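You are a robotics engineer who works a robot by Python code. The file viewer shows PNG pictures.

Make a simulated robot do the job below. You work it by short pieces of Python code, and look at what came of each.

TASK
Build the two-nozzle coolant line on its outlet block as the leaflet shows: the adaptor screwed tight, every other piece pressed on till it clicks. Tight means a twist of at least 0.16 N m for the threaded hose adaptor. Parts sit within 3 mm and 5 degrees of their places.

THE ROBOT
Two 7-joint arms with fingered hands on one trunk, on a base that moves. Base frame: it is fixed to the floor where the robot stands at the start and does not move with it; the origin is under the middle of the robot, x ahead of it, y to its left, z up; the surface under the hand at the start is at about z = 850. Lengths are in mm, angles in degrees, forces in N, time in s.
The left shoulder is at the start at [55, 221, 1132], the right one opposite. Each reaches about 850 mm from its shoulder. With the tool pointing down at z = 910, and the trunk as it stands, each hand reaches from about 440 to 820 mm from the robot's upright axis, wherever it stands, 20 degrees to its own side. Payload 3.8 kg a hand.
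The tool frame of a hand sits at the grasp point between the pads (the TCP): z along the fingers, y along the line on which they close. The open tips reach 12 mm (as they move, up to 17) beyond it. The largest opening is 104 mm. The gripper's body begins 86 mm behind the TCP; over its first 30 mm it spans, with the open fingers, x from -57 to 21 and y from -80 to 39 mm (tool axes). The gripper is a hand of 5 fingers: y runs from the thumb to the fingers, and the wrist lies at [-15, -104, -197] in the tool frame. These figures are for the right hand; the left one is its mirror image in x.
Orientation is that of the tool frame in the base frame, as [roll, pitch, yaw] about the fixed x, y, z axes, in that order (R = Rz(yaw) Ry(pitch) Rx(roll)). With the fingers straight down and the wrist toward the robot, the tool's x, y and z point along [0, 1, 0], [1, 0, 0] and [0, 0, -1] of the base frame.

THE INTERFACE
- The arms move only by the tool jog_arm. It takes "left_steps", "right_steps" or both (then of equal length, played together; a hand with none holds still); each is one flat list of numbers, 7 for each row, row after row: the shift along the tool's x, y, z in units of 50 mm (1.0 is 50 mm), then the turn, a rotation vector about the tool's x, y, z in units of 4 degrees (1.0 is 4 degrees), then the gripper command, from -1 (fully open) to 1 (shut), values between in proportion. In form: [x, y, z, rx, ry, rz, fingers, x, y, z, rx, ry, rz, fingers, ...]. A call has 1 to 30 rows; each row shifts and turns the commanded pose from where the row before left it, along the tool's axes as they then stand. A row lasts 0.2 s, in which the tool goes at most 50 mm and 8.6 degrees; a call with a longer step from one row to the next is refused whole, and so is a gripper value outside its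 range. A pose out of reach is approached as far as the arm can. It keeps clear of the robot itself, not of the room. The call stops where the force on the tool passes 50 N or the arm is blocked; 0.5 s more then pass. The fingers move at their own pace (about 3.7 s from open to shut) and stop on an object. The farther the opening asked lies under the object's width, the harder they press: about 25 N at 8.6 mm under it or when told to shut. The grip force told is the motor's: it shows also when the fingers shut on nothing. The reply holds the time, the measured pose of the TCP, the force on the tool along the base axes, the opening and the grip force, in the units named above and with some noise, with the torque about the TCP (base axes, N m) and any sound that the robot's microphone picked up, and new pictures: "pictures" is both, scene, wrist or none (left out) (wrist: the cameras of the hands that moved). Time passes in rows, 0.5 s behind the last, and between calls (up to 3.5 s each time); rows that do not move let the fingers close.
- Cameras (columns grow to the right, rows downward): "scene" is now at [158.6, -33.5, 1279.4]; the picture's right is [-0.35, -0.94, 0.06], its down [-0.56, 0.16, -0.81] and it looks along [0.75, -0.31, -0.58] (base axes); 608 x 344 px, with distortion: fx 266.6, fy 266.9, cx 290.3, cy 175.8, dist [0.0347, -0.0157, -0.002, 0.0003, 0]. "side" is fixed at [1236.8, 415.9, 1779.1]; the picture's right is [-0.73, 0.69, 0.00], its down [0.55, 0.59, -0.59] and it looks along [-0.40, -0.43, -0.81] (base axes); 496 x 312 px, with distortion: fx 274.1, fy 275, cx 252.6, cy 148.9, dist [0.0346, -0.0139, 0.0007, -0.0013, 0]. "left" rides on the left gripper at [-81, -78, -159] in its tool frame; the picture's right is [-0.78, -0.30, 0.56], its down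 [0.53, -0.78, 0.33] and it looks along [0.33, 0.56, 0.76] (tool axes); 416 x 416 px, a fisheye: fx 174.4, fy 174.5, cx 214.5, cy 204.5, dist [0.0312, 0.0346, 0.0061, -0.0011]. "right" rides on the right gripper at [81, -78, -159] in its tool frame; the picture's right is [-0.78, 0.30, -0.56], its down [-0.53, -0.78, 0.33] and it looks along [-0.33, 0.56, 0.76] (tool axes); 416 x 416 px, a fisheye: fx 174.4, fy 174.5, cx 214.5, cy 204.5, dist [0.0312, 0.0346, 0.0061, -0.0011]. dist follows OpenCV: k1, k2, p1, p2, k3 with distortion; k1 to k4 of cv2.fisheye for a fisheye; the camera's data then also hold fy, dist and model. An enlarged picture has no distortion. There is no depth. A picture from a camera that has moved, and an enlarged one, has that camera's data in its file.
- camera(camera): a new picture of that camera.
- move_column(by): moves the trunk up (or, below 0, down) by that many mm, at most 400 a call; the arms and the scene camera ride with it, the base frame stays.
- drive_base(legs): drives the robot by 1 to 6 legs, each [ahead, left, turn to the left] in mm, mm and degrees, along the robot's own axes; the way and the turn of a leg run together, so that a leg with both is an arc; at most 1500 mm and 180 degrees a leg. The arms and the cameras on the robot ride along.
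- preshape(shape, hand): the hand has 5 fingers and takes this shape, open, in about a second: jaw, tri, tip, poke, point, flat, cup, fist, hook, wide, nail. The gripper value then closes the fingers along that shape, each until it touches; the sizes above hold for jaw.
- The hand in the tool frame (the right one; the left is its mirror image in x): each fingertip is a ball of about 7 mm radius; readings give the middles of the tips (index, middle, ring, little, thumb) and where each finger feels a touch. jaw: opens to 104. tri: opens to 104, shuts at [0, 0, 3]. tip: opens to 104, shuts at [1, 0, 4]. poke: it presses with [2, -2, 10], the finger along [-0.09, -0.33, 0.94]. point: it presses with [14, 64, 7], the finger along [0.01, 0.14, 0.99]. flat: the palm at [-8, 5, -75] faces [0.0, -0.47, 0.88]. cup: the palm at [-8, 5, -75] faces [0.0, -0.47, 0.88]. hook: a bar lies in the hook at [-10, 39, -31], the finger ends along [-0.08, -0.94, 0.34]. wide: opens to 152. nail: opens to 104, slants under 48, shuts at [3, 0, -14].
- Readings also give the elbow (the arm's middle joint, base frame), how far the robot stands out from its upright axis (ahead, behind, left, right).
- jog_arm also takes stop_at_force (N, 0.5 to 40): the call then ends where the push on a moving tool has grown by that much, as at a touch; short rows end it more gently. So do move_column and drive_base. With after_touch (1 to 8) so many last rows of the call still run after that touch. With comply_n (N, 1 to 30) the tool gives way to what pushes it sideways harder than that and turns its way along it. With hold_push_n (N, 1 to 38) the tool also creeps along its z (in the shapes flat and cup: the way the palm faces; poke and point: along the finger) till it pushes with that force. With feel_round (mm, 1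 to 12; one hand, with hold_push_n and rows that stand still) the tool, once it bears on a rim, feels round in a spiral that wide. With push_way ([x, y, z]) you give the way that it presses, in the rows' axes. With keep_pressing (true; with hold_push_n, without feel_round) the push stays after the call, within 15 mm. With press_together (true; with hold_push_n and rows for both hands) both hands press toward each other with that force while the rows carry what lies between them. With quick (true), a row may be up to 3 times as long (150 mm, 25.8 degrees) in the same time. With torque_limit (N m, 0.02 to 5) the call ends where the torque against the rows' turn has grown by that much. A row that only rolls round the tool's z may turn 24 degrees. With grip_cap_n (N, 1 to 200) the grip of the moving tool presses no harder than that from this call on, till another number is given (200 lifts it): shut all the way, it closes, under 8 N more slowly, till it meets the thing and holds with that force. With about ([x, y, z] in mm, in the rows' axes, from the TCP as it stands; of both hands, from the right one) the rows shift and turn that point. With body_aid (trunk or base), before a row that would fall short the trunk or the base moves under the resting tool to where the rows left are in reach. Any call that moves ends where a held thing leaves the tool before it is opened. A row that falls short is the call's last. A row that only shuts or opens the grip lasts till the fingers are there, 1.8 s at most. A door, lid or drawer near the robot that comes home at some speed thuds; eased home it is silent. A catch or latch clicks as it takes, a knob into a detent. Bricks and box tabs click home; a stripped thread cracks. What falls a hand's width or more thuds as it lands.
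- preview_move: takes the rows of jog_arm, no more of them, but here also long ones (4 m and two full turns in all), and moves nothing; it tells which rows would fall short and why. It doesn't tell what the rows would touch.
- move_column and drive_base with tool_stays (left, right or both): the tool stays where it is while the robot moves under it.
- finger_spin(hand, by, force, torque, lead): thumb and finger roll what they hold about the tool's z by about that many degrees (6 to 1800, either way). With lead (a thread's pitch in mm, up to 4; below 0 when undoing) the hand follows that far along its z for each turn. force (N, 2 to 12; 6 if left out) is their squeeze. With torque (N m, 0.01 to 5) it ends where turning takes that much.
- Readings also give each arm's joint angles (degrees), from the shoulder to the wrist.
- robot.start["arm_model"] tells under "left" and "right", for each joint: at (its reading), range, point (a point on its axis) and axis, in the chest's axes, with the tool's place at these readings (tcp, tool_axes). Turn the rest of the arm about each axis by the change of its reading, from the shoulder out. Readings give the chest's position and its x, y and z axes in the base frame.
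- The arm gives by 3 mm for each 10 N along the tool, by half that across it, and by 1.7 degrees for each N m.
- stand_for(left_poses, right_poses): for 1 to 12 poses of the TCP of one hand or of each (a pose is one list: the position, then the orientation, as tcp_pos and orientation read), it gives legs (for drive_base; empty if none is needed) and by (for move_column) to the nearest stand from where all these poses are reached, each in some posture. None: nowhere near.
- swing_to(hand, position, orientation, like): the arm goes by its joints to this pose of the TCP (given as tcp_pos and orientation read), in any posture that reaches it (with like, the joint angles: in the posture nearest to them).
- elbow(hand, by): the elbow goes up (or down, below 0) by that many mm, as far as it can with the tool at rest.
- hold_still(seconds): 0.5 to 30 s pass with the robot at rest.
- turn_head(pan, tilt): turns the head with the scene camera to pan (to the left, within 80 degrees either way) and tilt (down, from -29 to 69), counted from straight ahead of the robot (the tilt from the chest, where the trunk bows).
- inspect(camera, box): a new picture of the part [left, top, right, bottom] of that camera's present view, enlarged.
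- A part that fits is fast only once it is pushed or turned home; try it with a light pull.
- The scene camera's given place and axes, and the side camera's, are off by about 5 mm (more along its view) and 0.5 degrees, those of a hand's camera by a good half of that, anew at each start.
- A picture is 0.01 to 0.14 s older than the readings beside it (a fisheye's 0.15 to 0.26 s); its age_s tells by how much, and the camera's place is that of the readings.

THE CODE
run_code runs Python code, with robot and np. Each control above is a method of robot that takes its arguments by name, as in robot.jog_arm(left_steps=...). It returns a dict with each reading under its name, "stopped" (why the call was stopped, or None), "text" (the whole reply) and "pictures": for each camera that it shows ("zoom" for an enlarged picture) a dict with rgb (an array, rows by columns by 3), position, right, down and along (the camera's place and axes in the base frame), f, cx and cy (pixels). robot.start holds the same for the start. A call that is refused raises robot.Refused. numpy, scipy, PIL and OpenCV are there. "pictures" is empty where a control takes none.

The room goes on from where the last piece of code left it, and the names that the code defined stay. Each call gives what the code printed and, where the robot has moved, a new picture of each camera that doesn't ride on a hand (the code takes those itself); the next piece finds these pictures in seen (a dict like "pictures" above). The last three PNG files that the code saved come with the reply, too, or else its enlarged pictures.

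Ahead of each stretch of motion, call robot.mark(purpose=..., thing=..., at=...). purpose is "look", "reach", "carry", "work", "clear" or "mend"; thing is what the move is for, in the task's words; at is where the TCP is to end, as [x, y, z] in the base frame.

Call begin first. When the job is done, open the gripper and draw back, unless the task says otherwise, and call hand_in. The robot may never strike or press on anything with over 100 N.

Request:
begin()

```text
The code runs in /workdir/runs/start0.
t: 0.0
left_tcp_pos: [505.6, 100.5, 1176.5]
left_orientation: [-180.0, 0.0, 90.0]
left_ft_force: [-0.5, -0.2, -0.1]
left_wrist_torque: [0.0, -0.02, -0.02]
left_finger_gap: 103.8
left_gripper_force: 0.1
left_shape: jaw
left_fingertips: [[-6.6, 57.5, 3.5], [11.3, 59.1, 4.3], [26.8, 60.5, 0.4], [43.0, 56.6, -18.9], [0.5, -58.1, 2.5]]
left_joint angles: [99.5, 29.7, -47.8, 102.4, 61.2, -115.2, 54.3]
left_elbow: [318.9, 348.7, 1149.4]
right_tcp_pos: [369.3, -331.6, 1104.5]
right_orientation: [-180.0, -0.1, 90.0]
right_ft_force: [-0.6, -0.2, -0.3]
right_wrist_torque: [0.01, -0.04, -0.01]
right_finger_gap: 103.8
right_gripper_force: 0.1
right_shape: jaw
right_fingertips: [[6.0, 57.7, 1.8], [-10.8, 58.8, 3.8], [-28.1, 58.6, -0.4], [-43.3, 57.3, -19.2], [-0.3, -59.2, 2.4]]
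right_joint angles: [55.9, 123.2, -20.6, 134.2, 109.6, -62.0, 30.3]
right_elbow: [-34.7, -473.5, 1256.1]
trunk travel left (down, up): [-211.0, 245.0]
robot x, y, heading: [0.9, 0.5, -0.0]
stands out: [582.0, 316.0, 424.0, 550.0]
chest position: [15.7, 0.3, 1137.8]
chest axes: [[0.9875, 0.0, -0.1578], [0.0, 1.0, 0.0001], [0.1578, -0.0001, 0.9875]]
head pan, tilt: [-20.7, 27.3]
at 0 s; pictures: scene, side
```

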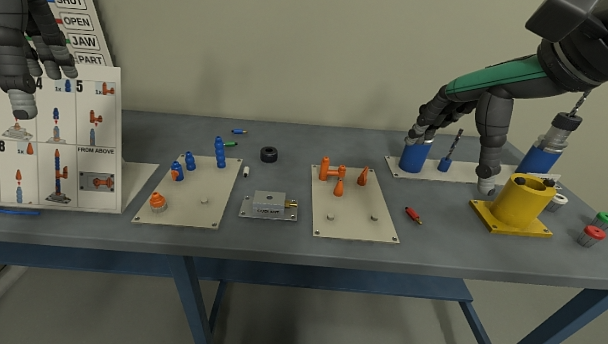

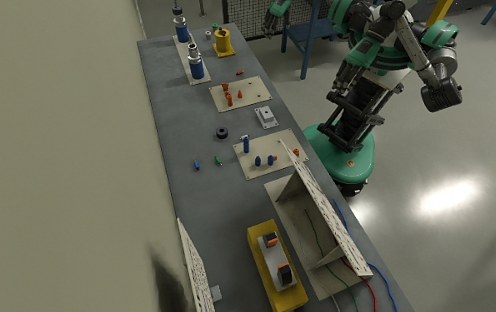

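```python
from PIL import Image
import json
print({k:v for k,v in robot.start.items() if k not in('pictures','text')})
def save(p,name):
    Image.fromarray(p['rgb']).save(name)
r=robot.inspect(camera='scene',box=[0,60,130,220]); save(r['pictures']['zoom'],'a.png'); print(r['text'])
print({k:v for k,v in r['pictures']['zoom'].items() if k!='rgb'}, r['pictures']['zoom']['rgb'].shape)
r=robot.inspect(camera='scene',box=[125,120,305,235]); save(r['pictures']['zoom'],'b.png')
r=robot.inspect(camera='scene',box=[235,135,415,250]); save(r['pictures']['zoom'],'c.png')
```

```text
{'stopped': None, 't': 0.0, 'left_tcp_pos': [505.6, 100.5, 1176.5], 'left_orientation': [-180.0, 0.0, 90.0], 'left_ft_force': [-0.5, -0.2, -0.1], 'left_wrist_torque': [0.0, -0.02, -0.02], 'left_finger_gap': 103.8, 'left_gripper_force': 0.1, 'left_shape': 'jaw', 'left_fingertips': [[-6.6, 57.5, 3.5], [11.3, 59.1, 4.3], [26.8, 60.5, 0.4], [43.0, 56.6, -18.9], [0.5, -58.1, 2.5]], 'left_joint angles': [99.5, 29.7, -47.8, 102.4, 61.2, -115.2, 54.3], 'left_elbow': [318.9, 348.7, 1149.4], 'right_tcp_pos': [369.3, -331.6, 1104.5], 'right_orientation': [-180.0, -0.1, 90.0], 'right_ft_force': [-0.6, -0.2, -0.3], 'right_wrist_torque': [0.01, -0.04, -0.01], 'right_finger_gap': 103.8, 'right_gripper_force': 0.1, 'right_shape': 'jaw', 'right_fingertips': [[6.0, 57.7, 1.8], [-10.8, 58.8, 3.8], [-28.1, 58.6, -0.4], [-43.3, 57.3, -19.2], [-0.3, -59.2, 2.4]], 'right_joint angles': [55.9, 123.2, -20.6, 134.2, 109.6, -62.0, 30.3], 'right_elbow': [-34.7, -473.5, 1256.1], 'trunk travel left (down, up)': [-211.0, 245.0], 'robot x, y, heading': [0.9, 0.5, -0.0], 'stands out': [582.0, 316.0, 424.0, 550.0], 'chest position': [15.7, 0.3, 1137.8], 'chest axes': [[0.9875, 0.0, -0.1578], [0.0, 1.0, 0.0001], [0.1578, -0.0001, 0.9875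]], 'head pan, tilt': [-20.7, 27.3], 'arm_model': {'left': {'at': [99.51, 29.69, -47.77, 102.42, 61.19, -115.17, 54.27], 'range': [[-66.0, 170.0], [-23.0, 147.0], [-147.0, 147.0], [2.0, 144.0], [-164.0, 164.0], [-115.0, 115.0], [-172.0, 172.0]], 'point': [[39.7, 152.1, 0.2], [39.7, 221.2, 0.2], [114.8, 264.6, 12.8], [297.3, 346.8, 63.6], [330.0, 279.9, 143.3], [343.5, 116.0, 294.0], [383.1, 116.0, 255.8]], 'axis': [[0.0, -1.0, 0.0001], [-0.1655, 0.0001, 0.9862], [-0.8567, -0.4953, -0.1437], [0.4509, -0.5839, -0.6751], [-0.0603, 0.7347, -0.6757], [-0.5631, -0.584, -0.5847], [-0.7203, 0.0, 0.6937]], 'slides': [False, False, False, False, False, False, False], 'tcp': [477.7, 101.0, 115.7], 'tool_axes': [[0.0, 1.0, 0.0], [0.9875, 0.0001, 0.1578], [0.1578, 0.0, -0.9875]]}, 'right': {'at': [55.92, 123.24, -20.57, 134.19, 109.65, -62.01, 30.26], 'range': [[-66.0, 170.0], [-23.0, 147.0], [-147.0, 147.0], [2.0, 144.0], [-164.0, 164.0], [-115.0, 115.0], [-172.0, 172.0]], 'point': [[39.7, -152.0, 0.2], [39.7, -221.0, 0.2], [-0.1, -294.3, 27.1], [-70.2, -471.0, 108.0], [27.1, -446.0, 150.6], [220.4, -346.8, 200.6], [260.1, -346.8, 162.4]], 'axis': [[0.0, -1.0, 0.0001], [-0.5602, 0.0, -0.8284], [-0.4541, -0.8364, 0.3071], [-0.4518, 0.5132, 0.7297], [0.8671, 0.4449, 0.224], [0.3494, -0.8638, 0.3631], [0.7205, -0.0001, -0.6935]], 'slides': [False, False, False, False, False, False, False], 'tcp': [354.7, -331.8, 22.3], 'tool_axes': [[0.0002, 1.0, 0.0], [0.9874, -0.0002, 0.158], [0.158, 0.0, -0.9874]]}}}
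2.19 times; it has an f, cx and cy of its own
{'position': array([ 158.6,  -33.5, 1279.4]), 'right': array([-0.3485, -0.9357,  0.0556]), 'down': array([-0.5639,  0.1619, -0.8098]), 'along': array([ 0.7487, -0.3136, -0.5841]), 'f': 584.2, 'cx': 694.4, 'cy': 249.0, 'age_s': 0.05} (346, 608, 3)
at 0 s; pictures: a.png, b.png, c.png
```

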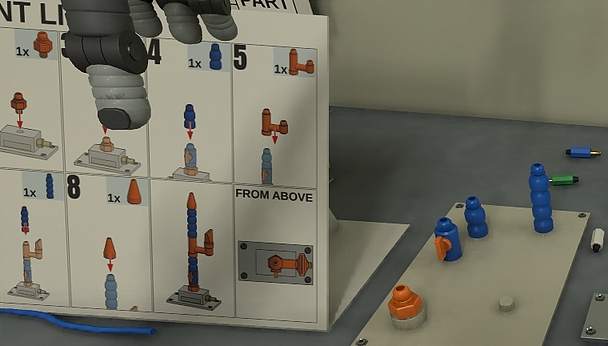

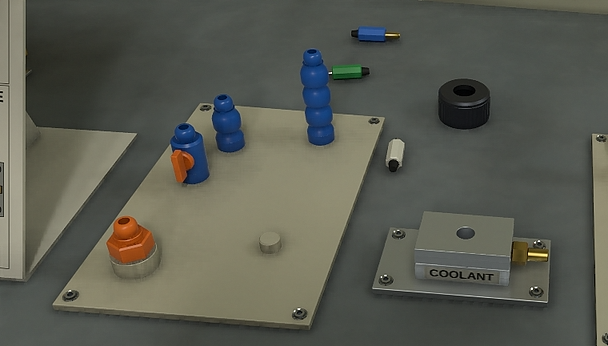

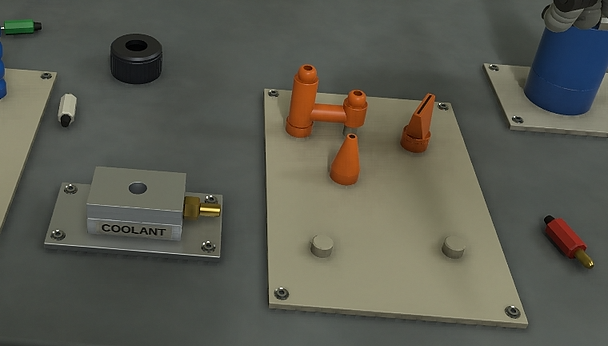

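```python
r=robot.camera(camera='left'); save(r['pictures']['left'],'a.png'); pl=r['pictures']['left']
print({k:v for k,v in pl.items() if k!='rgb'})
r=robot.camera(camera='right'); save(r['pictures']['right'],'b.png')
r=robot.inspect(camera='side',box=[195,65,315,185]); save(r['pictures']['zoom'],'c.png')
```

```text
{'position': array([ 427.3,   22.3, 1336.4]), 'right': array([-0.2971, -0.7761, -0.5562]), 'down': array([-0.7765,  0.5354, -0.3323]), 'along': array([ 0.5557,  0.3332, -0.7617]), 'f': 174.4, 'cx': 214.5, 'cy': 204.5, 'fy': 174.5, 'dist': array([ 0.0312,  0.0346,  0.0061, -0.0011]), 'model': 'fisheye', 'age_s': 0.21}
at 0 s; pictures: a.png, b.png, c.png
```

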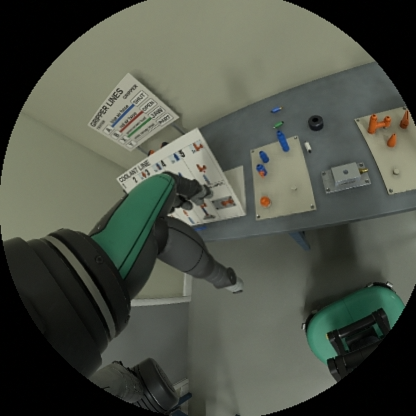

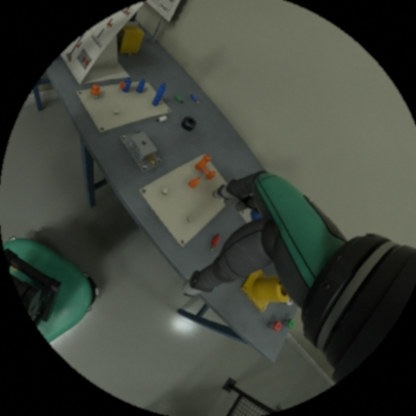

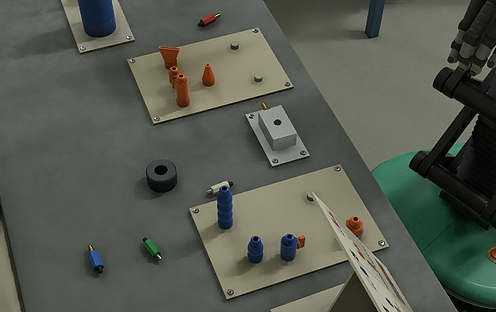

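```python
import pickle
Z={}
def zoom(cam,box,key=None,name=None):
    r=robot.inspect(camera=cam,box=[float(b) for b in box]); p=r['pictures']['zoom']
    if key: Z[key]=p
    if name: save(p,name)
    return p
S0=robot.start['pictures']
zoom('scene',[135,130,235,215],'s0_left')
zoom('scene',[225,175,325,232],'s0_block')
zoom('scene',[295,147,395,204],'s0_right')
zoom('side',[228,125,310,177],'d_left')
zoom('side',[225,92,307,144],'d_block')
zoom('side',[200,68,282,120],'d_right')
robot.mark(purpose='look',thing='leaflet',at=[505.6,100.5,1176.5])
r=robot.turn_head(pan=12,tilt=27); print(r['text'])
print({k:v for k,v in r['pictures']['scene'].items() if k!='rgb'})
```

```text
t: 1.4
left_tcp_pos: [505.6, 100.5, 1176.5]
left_orientation: [-180.0, 0.0, 90.0]
left_ft_force: [0.3, 0.0, -0.3]
left_wrist_torque: [0.03, -0.02, -0.01]
left_finger_gap: 103.8
left_gripper_force: 0.1
left_shape: jaw
left_fingertips: [[-6.6, 57.5, 3.5], [11.3, 59.1, 4.3], [26.8, 60.5, 0.4], [43.0, 56.6, -18.9], [0.5, -58.1, 2.5]]
left_joint angles: [99.5, 29.7, -47.8, 102.4, 61.2, -115.2, 54.3]
left_elbow: [318.9, 348.7, 1149.4]
right_tcp_pos: [369.3, -331.6, 1104.5]
right_orientation: [-180.0, -0.1, 90.0]
right_ft_force: [0.6, 0.0, -0.6]
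right_wrist_torque: [0.0, 0.0, -0.02]
right_finger_gap: 103.8
right_gripper_force: 0.1
right_shape: jaw
right_fingertips: [[6.0, 57.7, 1.8], [-10.8, 58.8, 3.8], [-28.1, 58.6, -0.4], [-43.3, 57.3, -19.2], [-0.3, -59.2, 2.4]]
right_joint angles: [55.9, 123.2, -20.6, 134.2, 109.6, -62.0, 30.3]
right_elbow: [-34.7, -473.5, 1256.1]
trunk travel left (down, up): [-211.0, 245.0]
robot x, y, heading: [0.9, 0.5, -0.0]
stands out: [582.0, 316.0, 424.0, 550.0]
chest position: [15.7, 0.3, 1137.8]
chest axes: [[0.9875, 0.0, -0.1577], [0.0, 1.0, 0.0001], [0.1577, -0.0001, 0.9875]]
head pan, tilt: [12.0, 26.9]
{'position': array([ 162.7,   19.7, 1279.4]), 'right': array([ 0.206, -0.978, -0.033]), 'down': array([-0.5777, -0.0944, -0.8108]), 'along': array([ 0.7898,  0.1861, -0.5844]), 'f': 266.6, 'cx': 290.3, 'cy': 175.8, 'fy': 266.9, 'dist': array([ 0.0347, -0.0157, -0.002 ,  0.0003,  0.    ]), 'model': 'radial', 'age_s': 0.027}
at 1 s; pictures: scene, side, 011_zoom.png, 012_zoom.png, 013_zoom.png
```

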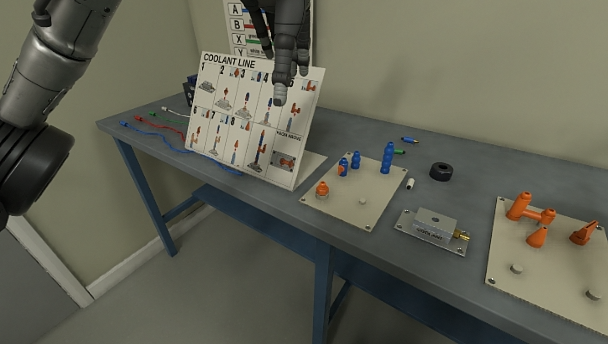

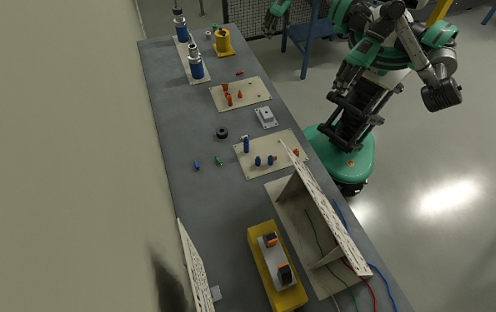

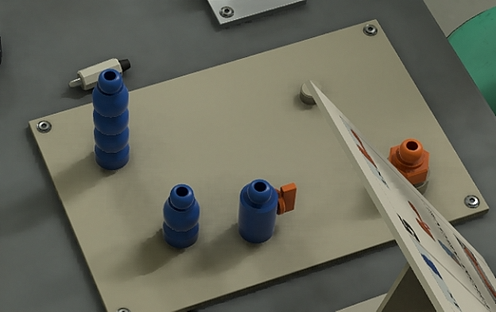

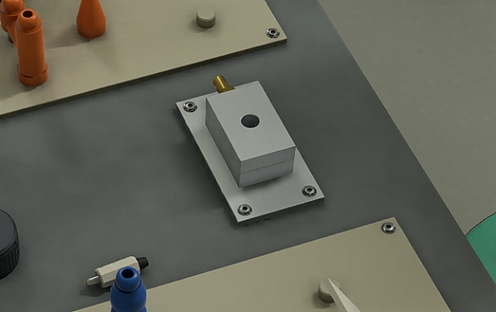

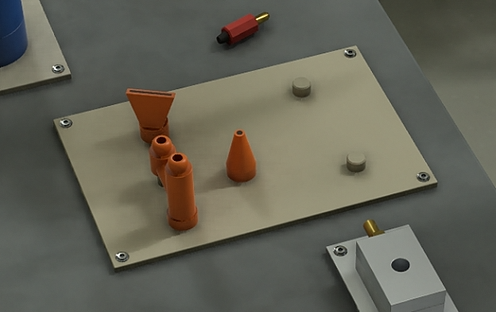

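```python
S1=seen
zoom('scene',[180,45,330,195],'leaf','a.png')
zoom('scene',[185,55,285,120],'leaf1','b.png')
zoom('scene',[180,100,290,175],'leaf2','c.png');
```

```text
at 1 s; pictures: a.png, b.png, c.png
```

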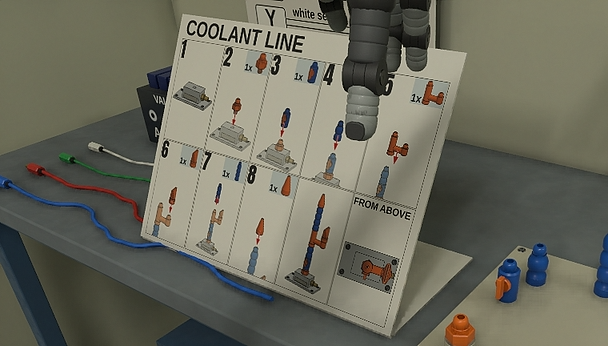

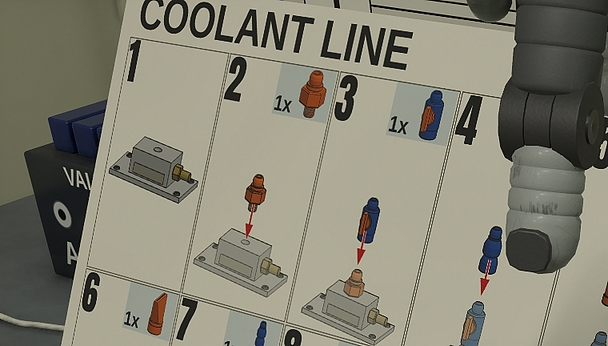

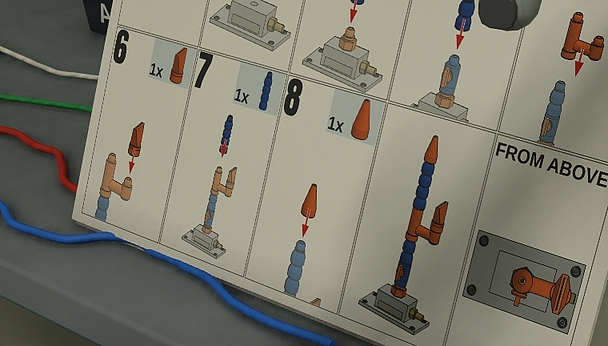

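```python
import cv2
def up(p,box,k,name):
    im=Image.fromarray(p['rgb']).crop(box); im=im.resize((im.width*k,im.height*k),Image.LANCZOS); im.save(name)
p=zoom('scene',[258,128,318,185],'leaf3'); up(p,(150,0,460,346),3,'a.png')
p=zoom('scene',[230,118,290,175],'leaf4'); up(p,(150,0,460,346),3,'b.png')
p=zoom('scene',[180,102,240,160],'leaf5'); up(p,(130,0,460,346),3,'c.png')
```

```text
at 1 s; pictures: a.png, b.png, c.png
```

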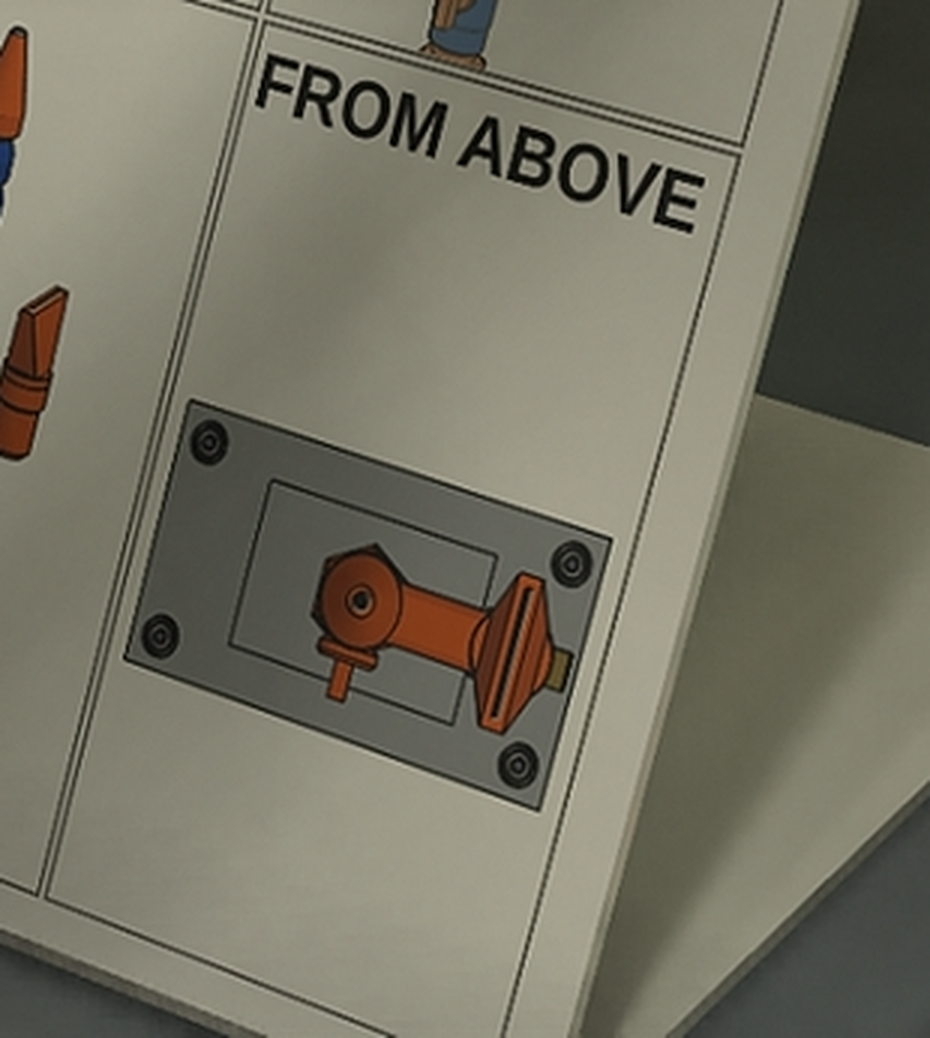

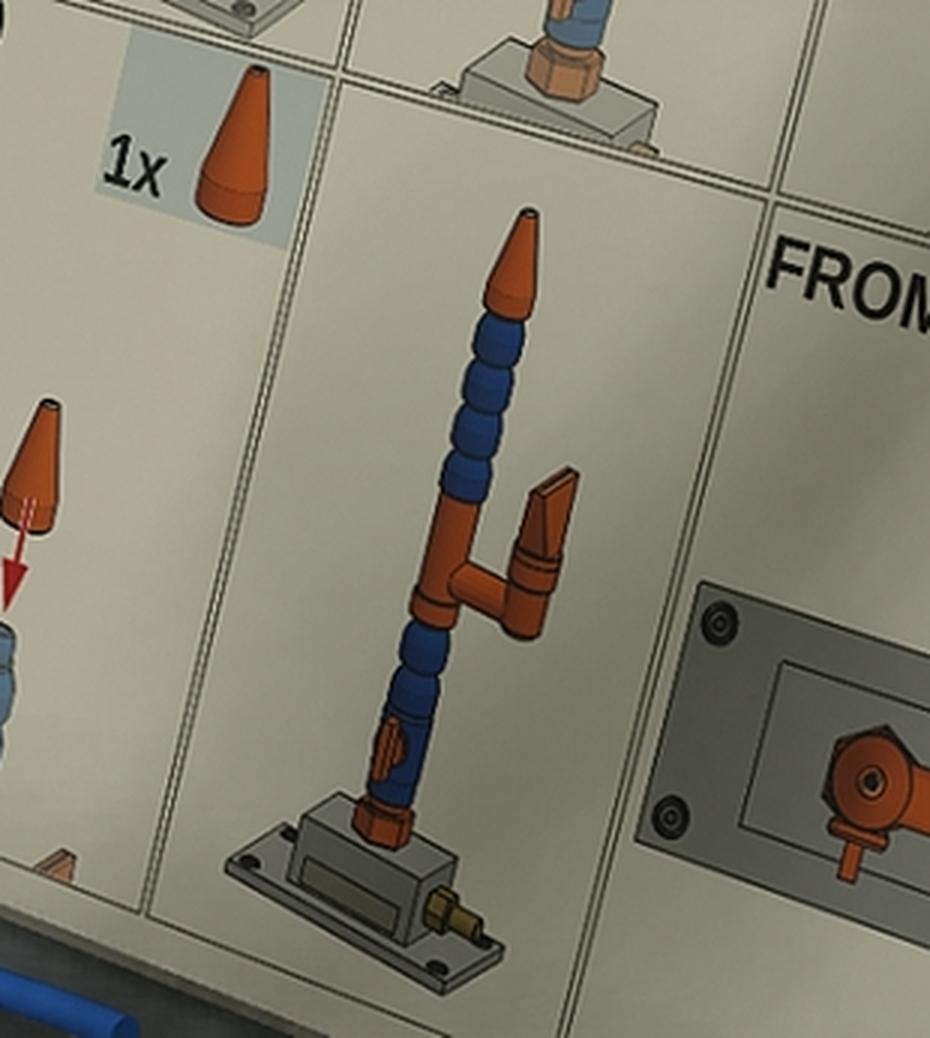

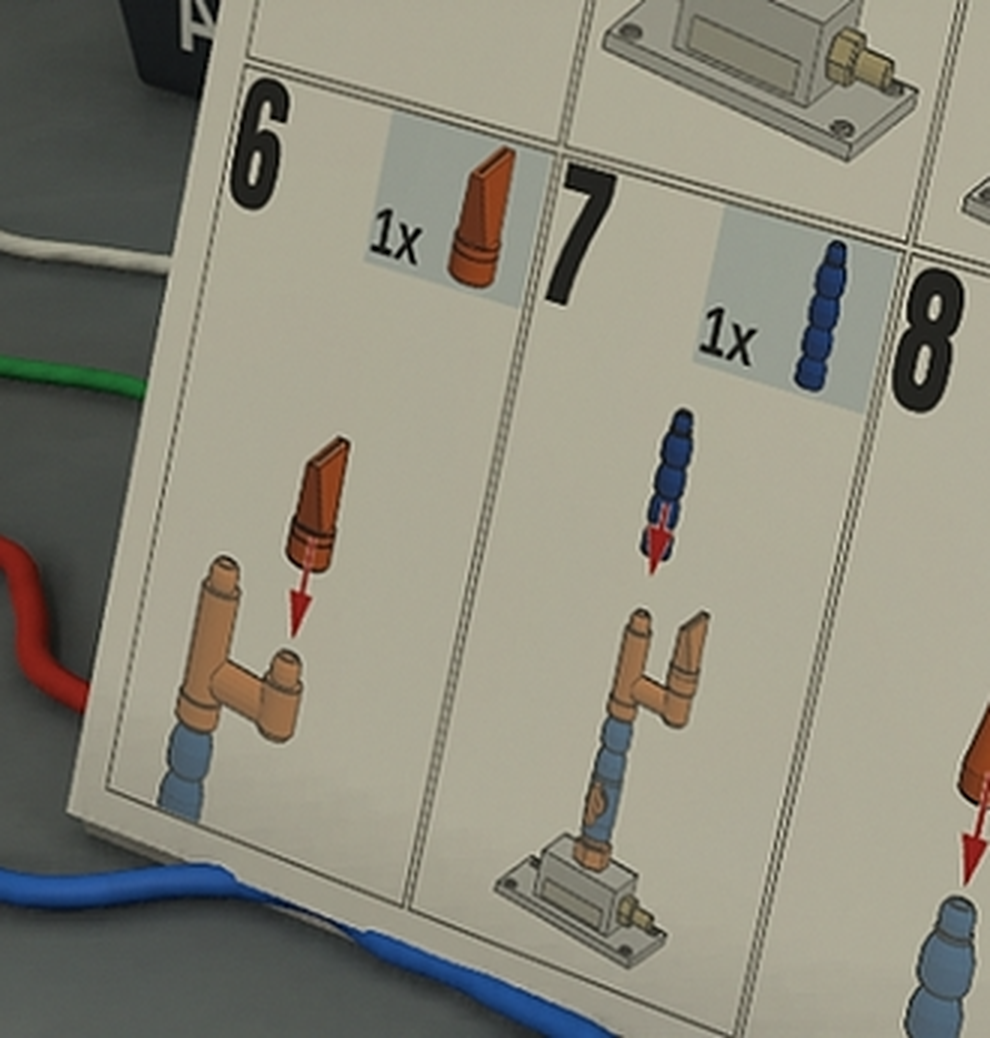

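```python
from PIL import ImageDraw
def ray(p,u,v):
    if p.get('model')=='fisheye':
        K=np.array([[p['f'],0,p['cx']],[0,p['fy'],p['cy']],[0,0,1]])
        xy=cv2.fisheye.undistortPoints(np.array([[[u,v]]],float),K,np.array(p['dist'],float))[0,0]
    elif p.get('model')=='radial':
        K=np.array([[p['f'],0,p['cx']],[0,p['fy'],p['cy']],[0,0,1]])
        xy=cv2.undistortPoints(np.array([[[u,v]]],float),K,np.array(p['dist'],float))[0,0]
    else:
        xy=[(u-p['cx'])/p['f'],(v-p['cy'])/p['f']]
    d=np.array(p['right'])*xy[0]+np.array(p['down'])*xy[1]+np.array(p['along'])
    return np.array(p['position'],float),d/np.linalg.norm(d)
def proj(p,X):
    X=np.atleast_2d(np.array(X,float))-np.array(p['position'])
    c=np.stack([X@np.array(p['right']),X@np.array(p['down']),X@np.array(p['along'])],1)
    if p.get('model')=='fisheye':
        K=np.array([[p['f'],0,p['cx']],[0,p['fy'],p['cy']],[0,0,1]])
        o=cv2.fisheye.projectPoints(c[None],np.zeros(3),np.zeros(3),K,np.array(p['dist'],float))[0][0]
    elif p.get('model')=='radial':
        K=np.array([[p['f'],0,p['cx']],[0,p['fy'],p['cy']],[0,0,1]])
        o=cv2.projectPoints(c,np.zeros(3),np.zeros(3),K,np.array(p['dist'],float))[0][:,0]
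    else:
        o=np.stack([p['cx']+p['f']*c[:,0]/c[:,2],p['cy']+p['f']*c[:,1]/c[:,2]],1)
    return o[0] if len(o)==1 else o
def onz(p,u,v,z):
    o,d=ray(p,u,v); return o+d*(z-o[2])/d[2]
def tri(*obs):
    A=np.zeros((3,3));b=np.zeros(3);rs=[]
    for p,u,v in obs:
        o,d=ray(p,u,v);M=np.eye(3)-np.outer(d,d);A+=M;b+=M@o;rs.append((o,M))
    X=np.linalg.solve(A,b)
    return X,[float(np.linalg.norm(M@(X-o))) for o,M in rs]
def grid(p,name,box=None,k=2,step=20,marks=None):
    im=Image.fromarray(p['rgb'])
    if box is None: box=(0,0,im.width,im.height)
    im=im.crop(box); im=im.resize((im.width*k,im.height*k),Image.BICUBIC)
    d=ImageDraw.Draw(im)
    for x in range((box[0]//step+1)*step,box[2],step):
        X=(x-box[0]+.5)*k; d.line([(X,0),(X,6)],fill='yellow'); d.text((X-8,8),str(x),fill='yellow')
        for y in range((box[1]//step+1)*step,box[3],step):
            Y=(y-box[1]+.5)*k; d.ellipse([X-1,Y-1,X+1,Y+1],fill='yellow')
    for y in range((box[1]//step+1)*step,box[3],step):
        Y=(y-box[1]+.5)*k; d.line([(0,Y),(6,Y)],fill='yellow'); d.text((8,Y-5),str(y),fill='yellow')
    if marks is not None:
        for m in np.atleast_2d(marks):
            X=(m[0]-box[0]+.5)*k;Y=(m[1]-box[1]+.5)*k; d.ellipse([X-1.5,Y-1.5,X+1.5,Y+1.5],fill='lime')
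    im.save(name)
np.set_printoptions(precision=2,suppress=True,linewidth=160)
zoom('scene',[295,135,415,215],'s1_left')
zoom('scene',[385,200,485,257],'s1_block')
zoom('scene',[495,185,605,250],'s1_right')
grid(Z['s0_left'],'a.png');grid(Z['s0_block'],'b.png');grid(Z['s0_right'],'c.png')
```

```text
at 1 s; pictures: a.png, b.png, c.png
```

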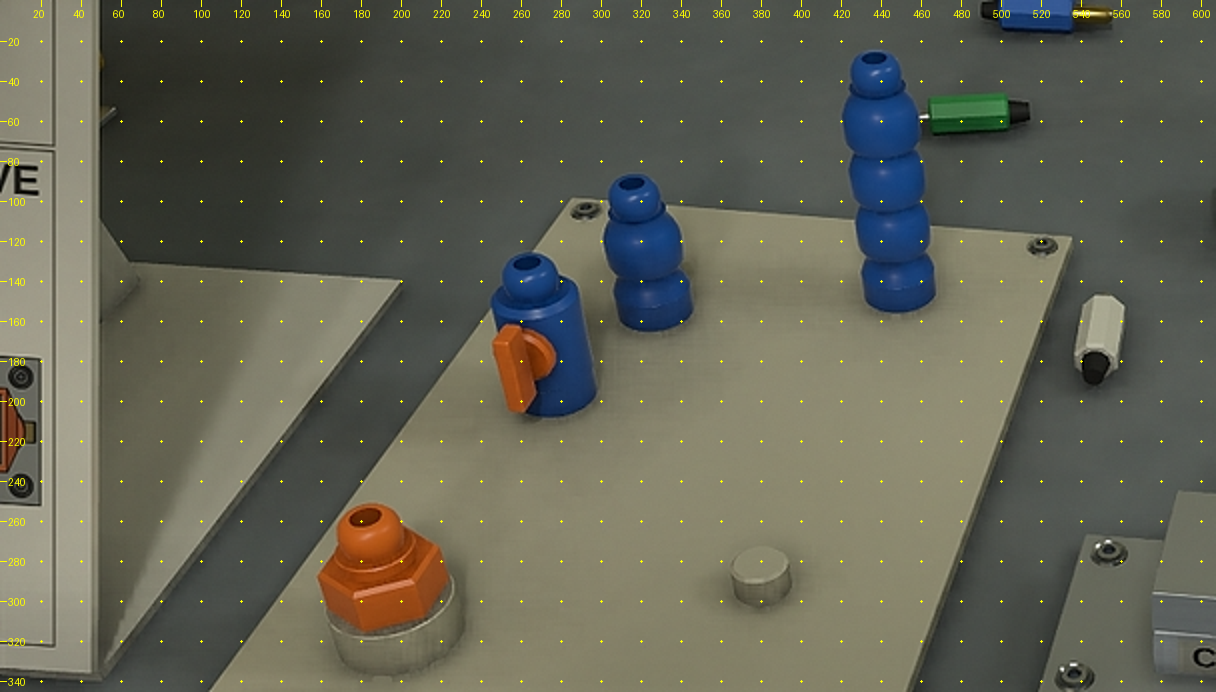

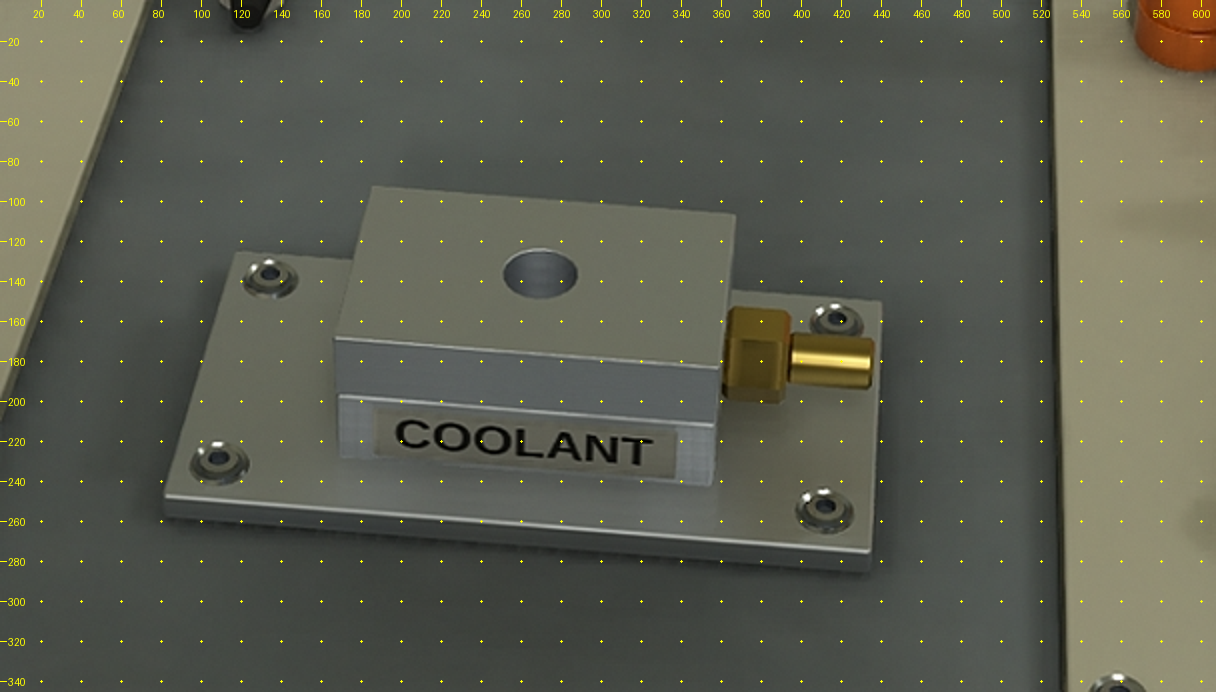

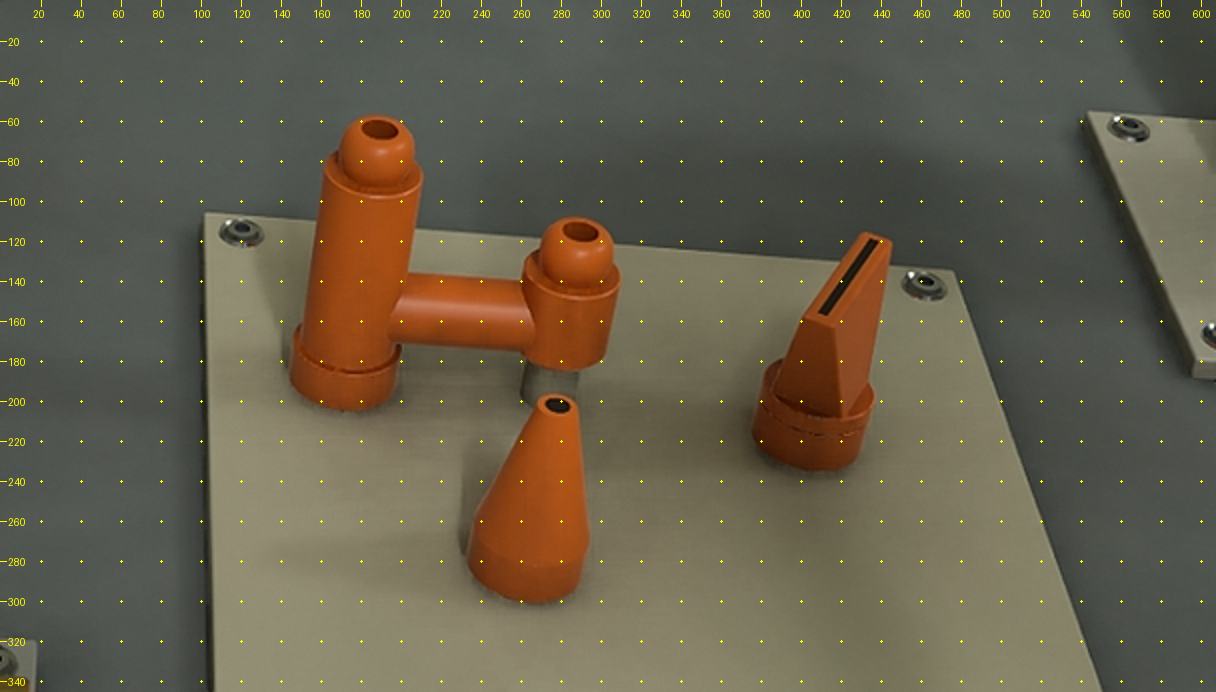

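```python
grid(Z['d_left'],'a.png');grid(Z['d_block'],'b.png');grid(Z['d_right'],'c.png')
```

```text
at 1 s; pictures: a.png, b.png, c.png
```

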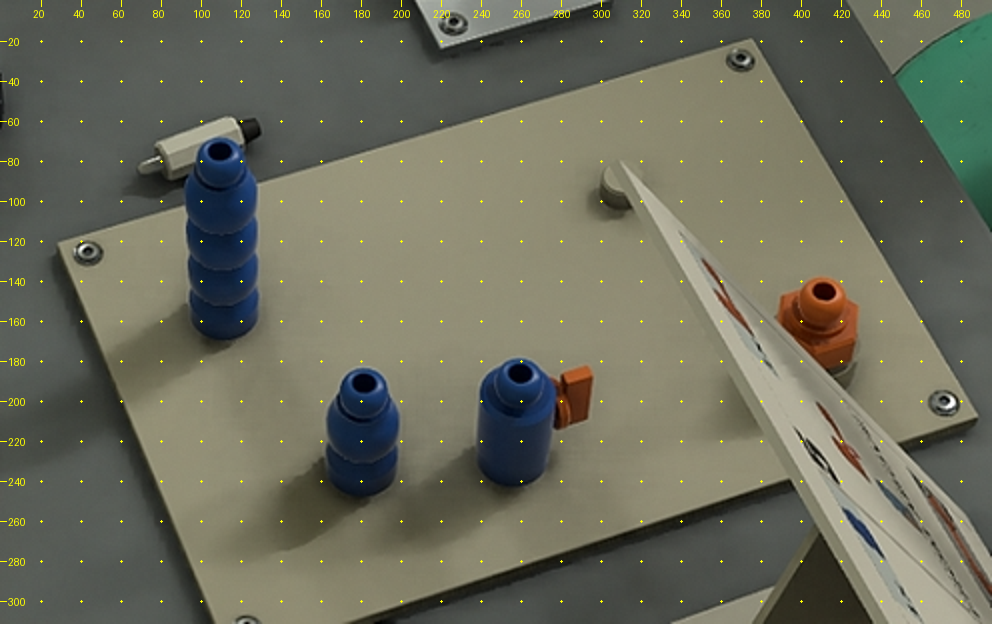

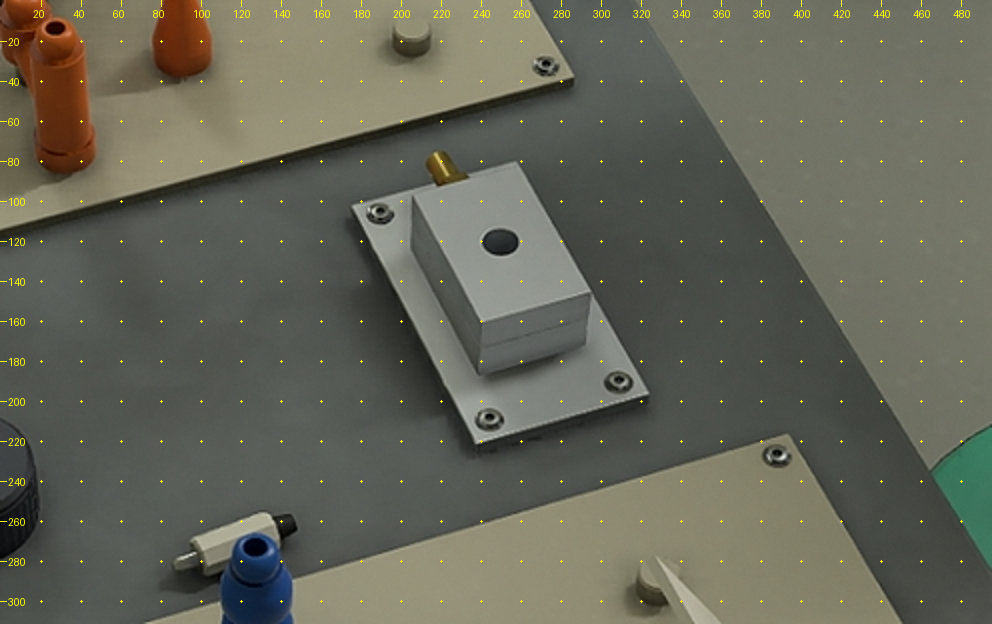

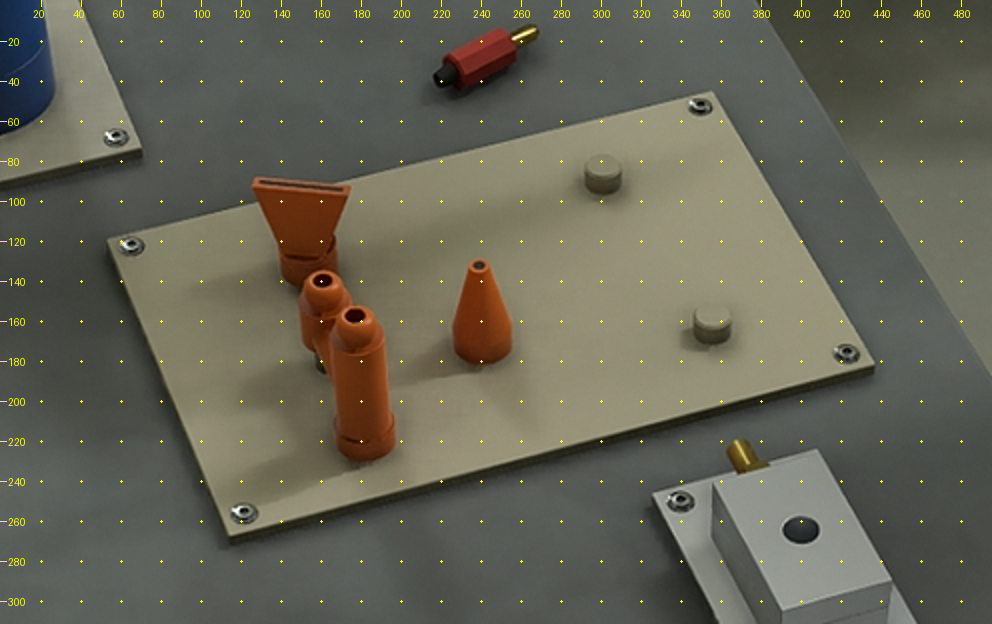

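```python
OBS={
'adaptor':[('s0_left',183,257.5),('d_left',411.5,144.5)],
'valve':[('s0_left',263,130.5),('d_left',259.5,186)],
'short':[('s0_left',315.3,91),('d_left',181.5,191)],
'long':[('s0_left',436.5,28.5),('d_left',109,74.7)],
'Lscrew_fr':[('s0_left',520.3,121),('d_left',43,125)],
'Lcorner_fr':[('s0_left',535.5,117.7),('d_left',28,120.5)],
'hole':[('s0_block',269.7,136),('d_block',249.7,120.3)],
'b_fl':[('s0_block',185.5,92.3),('d_block',240.3,160)],
'b_fr':[('s0_block',367.3,106.7),('d_block',205.5,97)],
'b_nl':[('s0_block',166.3,168),('d_block',294.5,145.5)],
'b_nr':[('s0_block',359.3,182.7),('d_block',257.5,80.3)],
'p_fl':[('s0_block',117,125.5),('d_block',237,221)],
'p_fr':[('s0_block',440.3,150),('d_block',174.5,101.5)],
'p_nl':[('s0_block',82,246.5),('d_block',324,196.5)],
'Y':[('s0_right',189.3,64.2),('d_right',177,157)],
'Yb':[('s0_right',289.5,115.3),('d_right',161.2,139)],
'round':[('s0_right',278.3,202),('d_right',239,132)],
'flat_far':[('s0_right',436,119.5),('d_right',129,90)],
'flat_near':[('s0_right',411,156.5),('d_right',171.5,93.7)],
'Rcorner_fl':[('s0_right',101.7,105.7),('d_right',114,267.5)],
'Rcorner_fr':[('s0_right',476.3,134.7),('d_right',52.5,119)],
}
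P={}
for k,o in OBS.items():
    X,res=tri(*[(Z[a],u,v) for a,u,v in o]);P[k]=X;print(k,X,np.array(res))
def ang(v): return np.degrees(np.arctan2(v[1],v[0]))
for a,b in [('b_fl','b_fr'),('b_nl','b_nr'),('p_fl','p_fr'),('p_nl','p_fl'),('Y','Yb'),('flat_near','flat_far'),('Rcorner_fl','Rcorner_fr')]:
    print(a,b,ang(P[b]-P[a]),np.linalg.norm((P[b]-P[a])[:2]))
zoom('left',[245,125,320,220],'l0_left');zoom('left',[310,145,380,215],'l0_block');zoom('left',[350,95,415,165],'l0_right')
grid(Z['l0_left'],'a.png');grid(Z['l0_block'],'b.png');grid(Z['l0_right'],'c.png')
```

```text
adaptor [670.7   65.63 894.36] [2.25 2.25]
valve [772.41  22.56 902.87] [3.22 3.22]
short [811.6   -9.7  902.76] [3.6 3.6]
long [801.27 -88.9  942.46] [3.78 3.78]
Lscrew_fr [ 818.71 -141.15  852.77] [3.81 3.81]
Lcorner_fr [ 822.89 -152.76  850.88] [4.02 4.02]
hole [ 603.58 -169.55  879.19] [2.82 2.82]
b_fl [ 637.24 -145.68  879.73] [2.82 2.82]
b_fr [ 610.01 -210.65  878.36] [3.23 3.23]
b_nl [ 597.63 -128.51  879.05] [2.53 2.53]
b_nr [ 569.72 -194.18  879.07] [2.02 2.02]
p_fl [ 661.36 -123.03  849.2 ] [2.49 2.49]
p_fr [ 610.09 -244.03  848.14] [2.71 2.71]
p_nl [597.41 -95.68 848.97] [2.54 2.54]
Y [ 672.15 -341.99  915.18] [4.07 4.07]
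Yb [ 653.55 -385.01  893.15] [3.92 3.92]
round [ 601.99 -351.37  890.26] [3.69 3.69]
flat_far [ 634.24 -448.04  891.91] [3.95 3.95]
flat_near [ 612.44 -420.96  892.1 ] [3.93 3.93]
Rcorner_fl [ 744.05 -340.14  848.17] [4.37 4.37]
Rcorner_fr [ 672.79 -508.28  846.61] [4.43 4.43]
b_fl b_fr -112.74061081872699 70.44651228359747
b_nl b_nr -113.02904380247845 71.34803542022831
p_fl p_fr -112.96255001350934 131.40720396410987
p_nl p_fl -23.160891400452503 69.54877448072209
Y Yb -113.38175331220178 46.86937413031496
flat_near flat_far -51.15973715737355 34.77135252606897
Rcorner_fl Rcorner_fr -112.96771712643637 182.62281991770416
at 1 s; pictures: a.png, b.png, c.png
```

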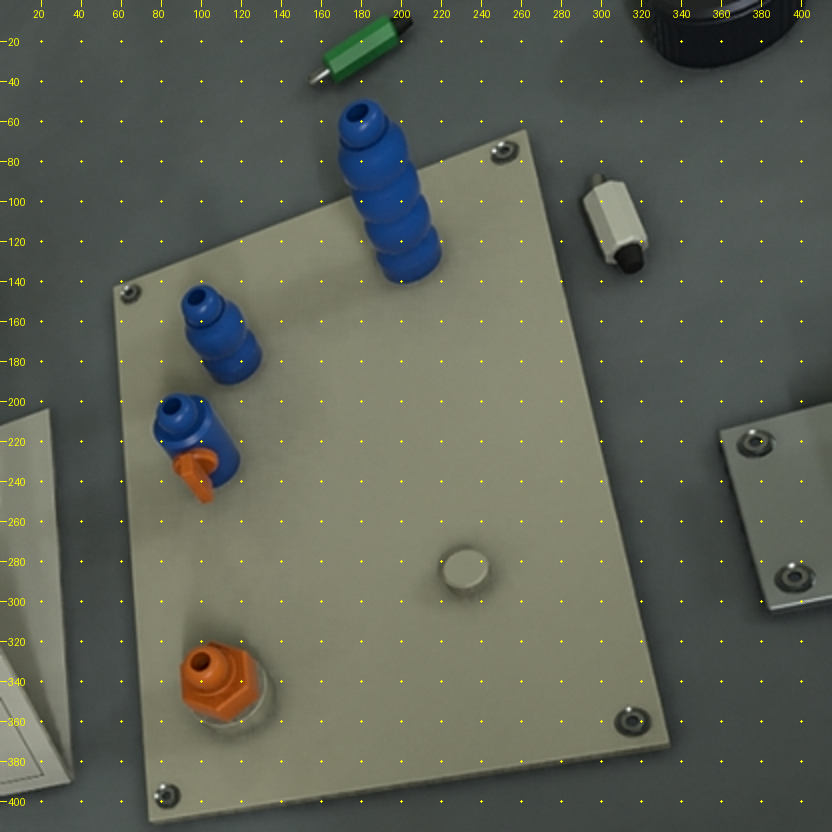

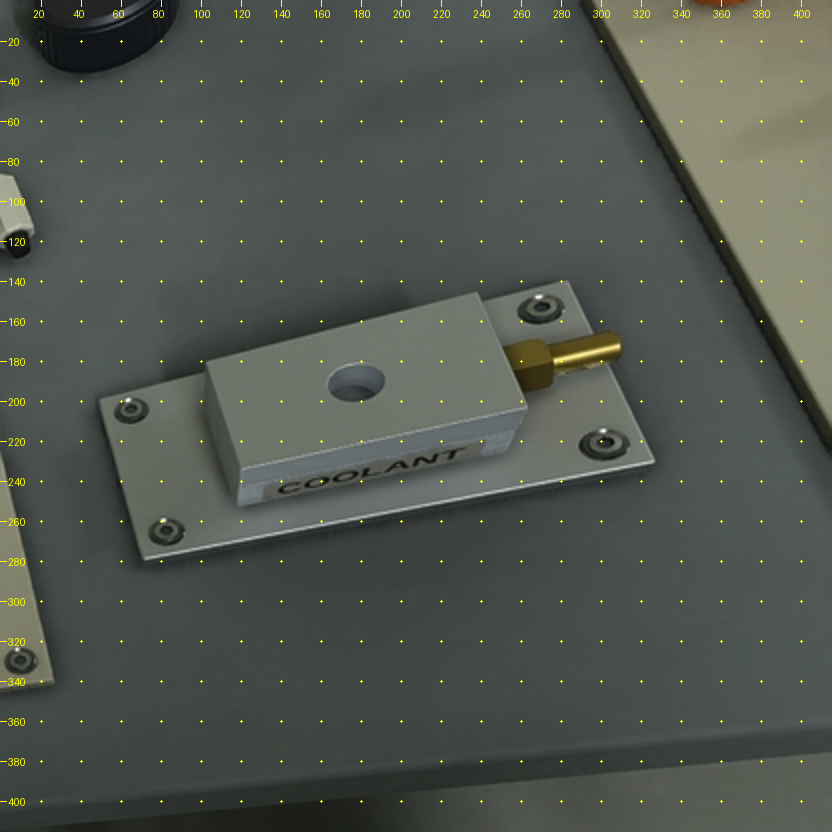

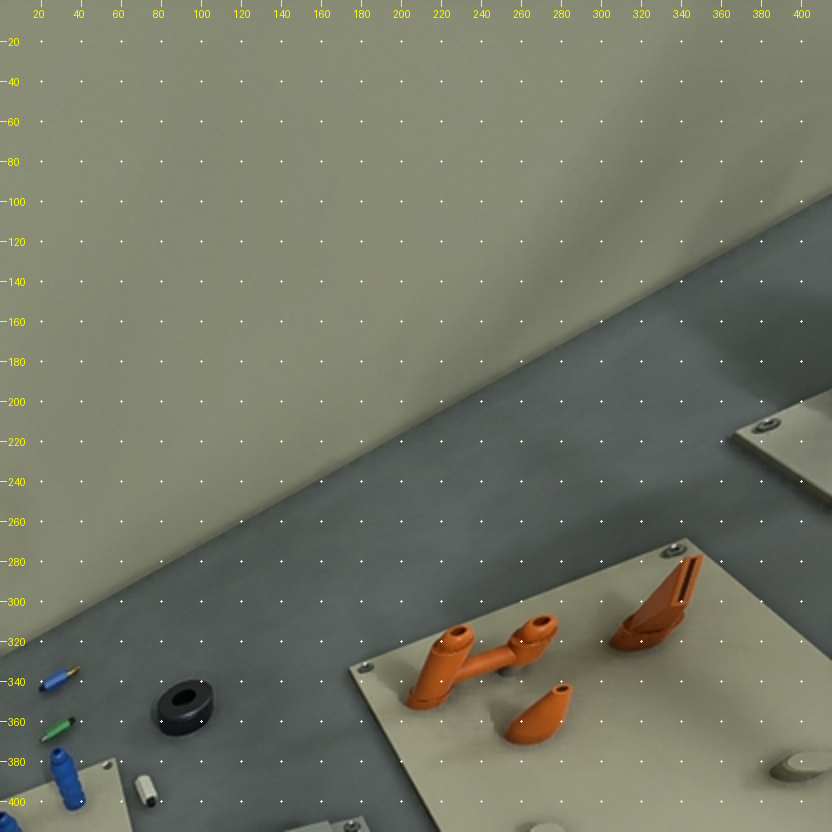

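```python
zoom('right',[78,62,178,140],'r0_left');zoom('right',[110,115,180,185],'r0_block');zoom('right',[150,145,235,230],'r0_right')
grid(Z['r0_left'],'a.png');grid(Z['r0_block'],'b.png');grid(Z['r0_right'],'c.png')
```

```text
at 1 s; pictures: a.png, b.png, c.png
```

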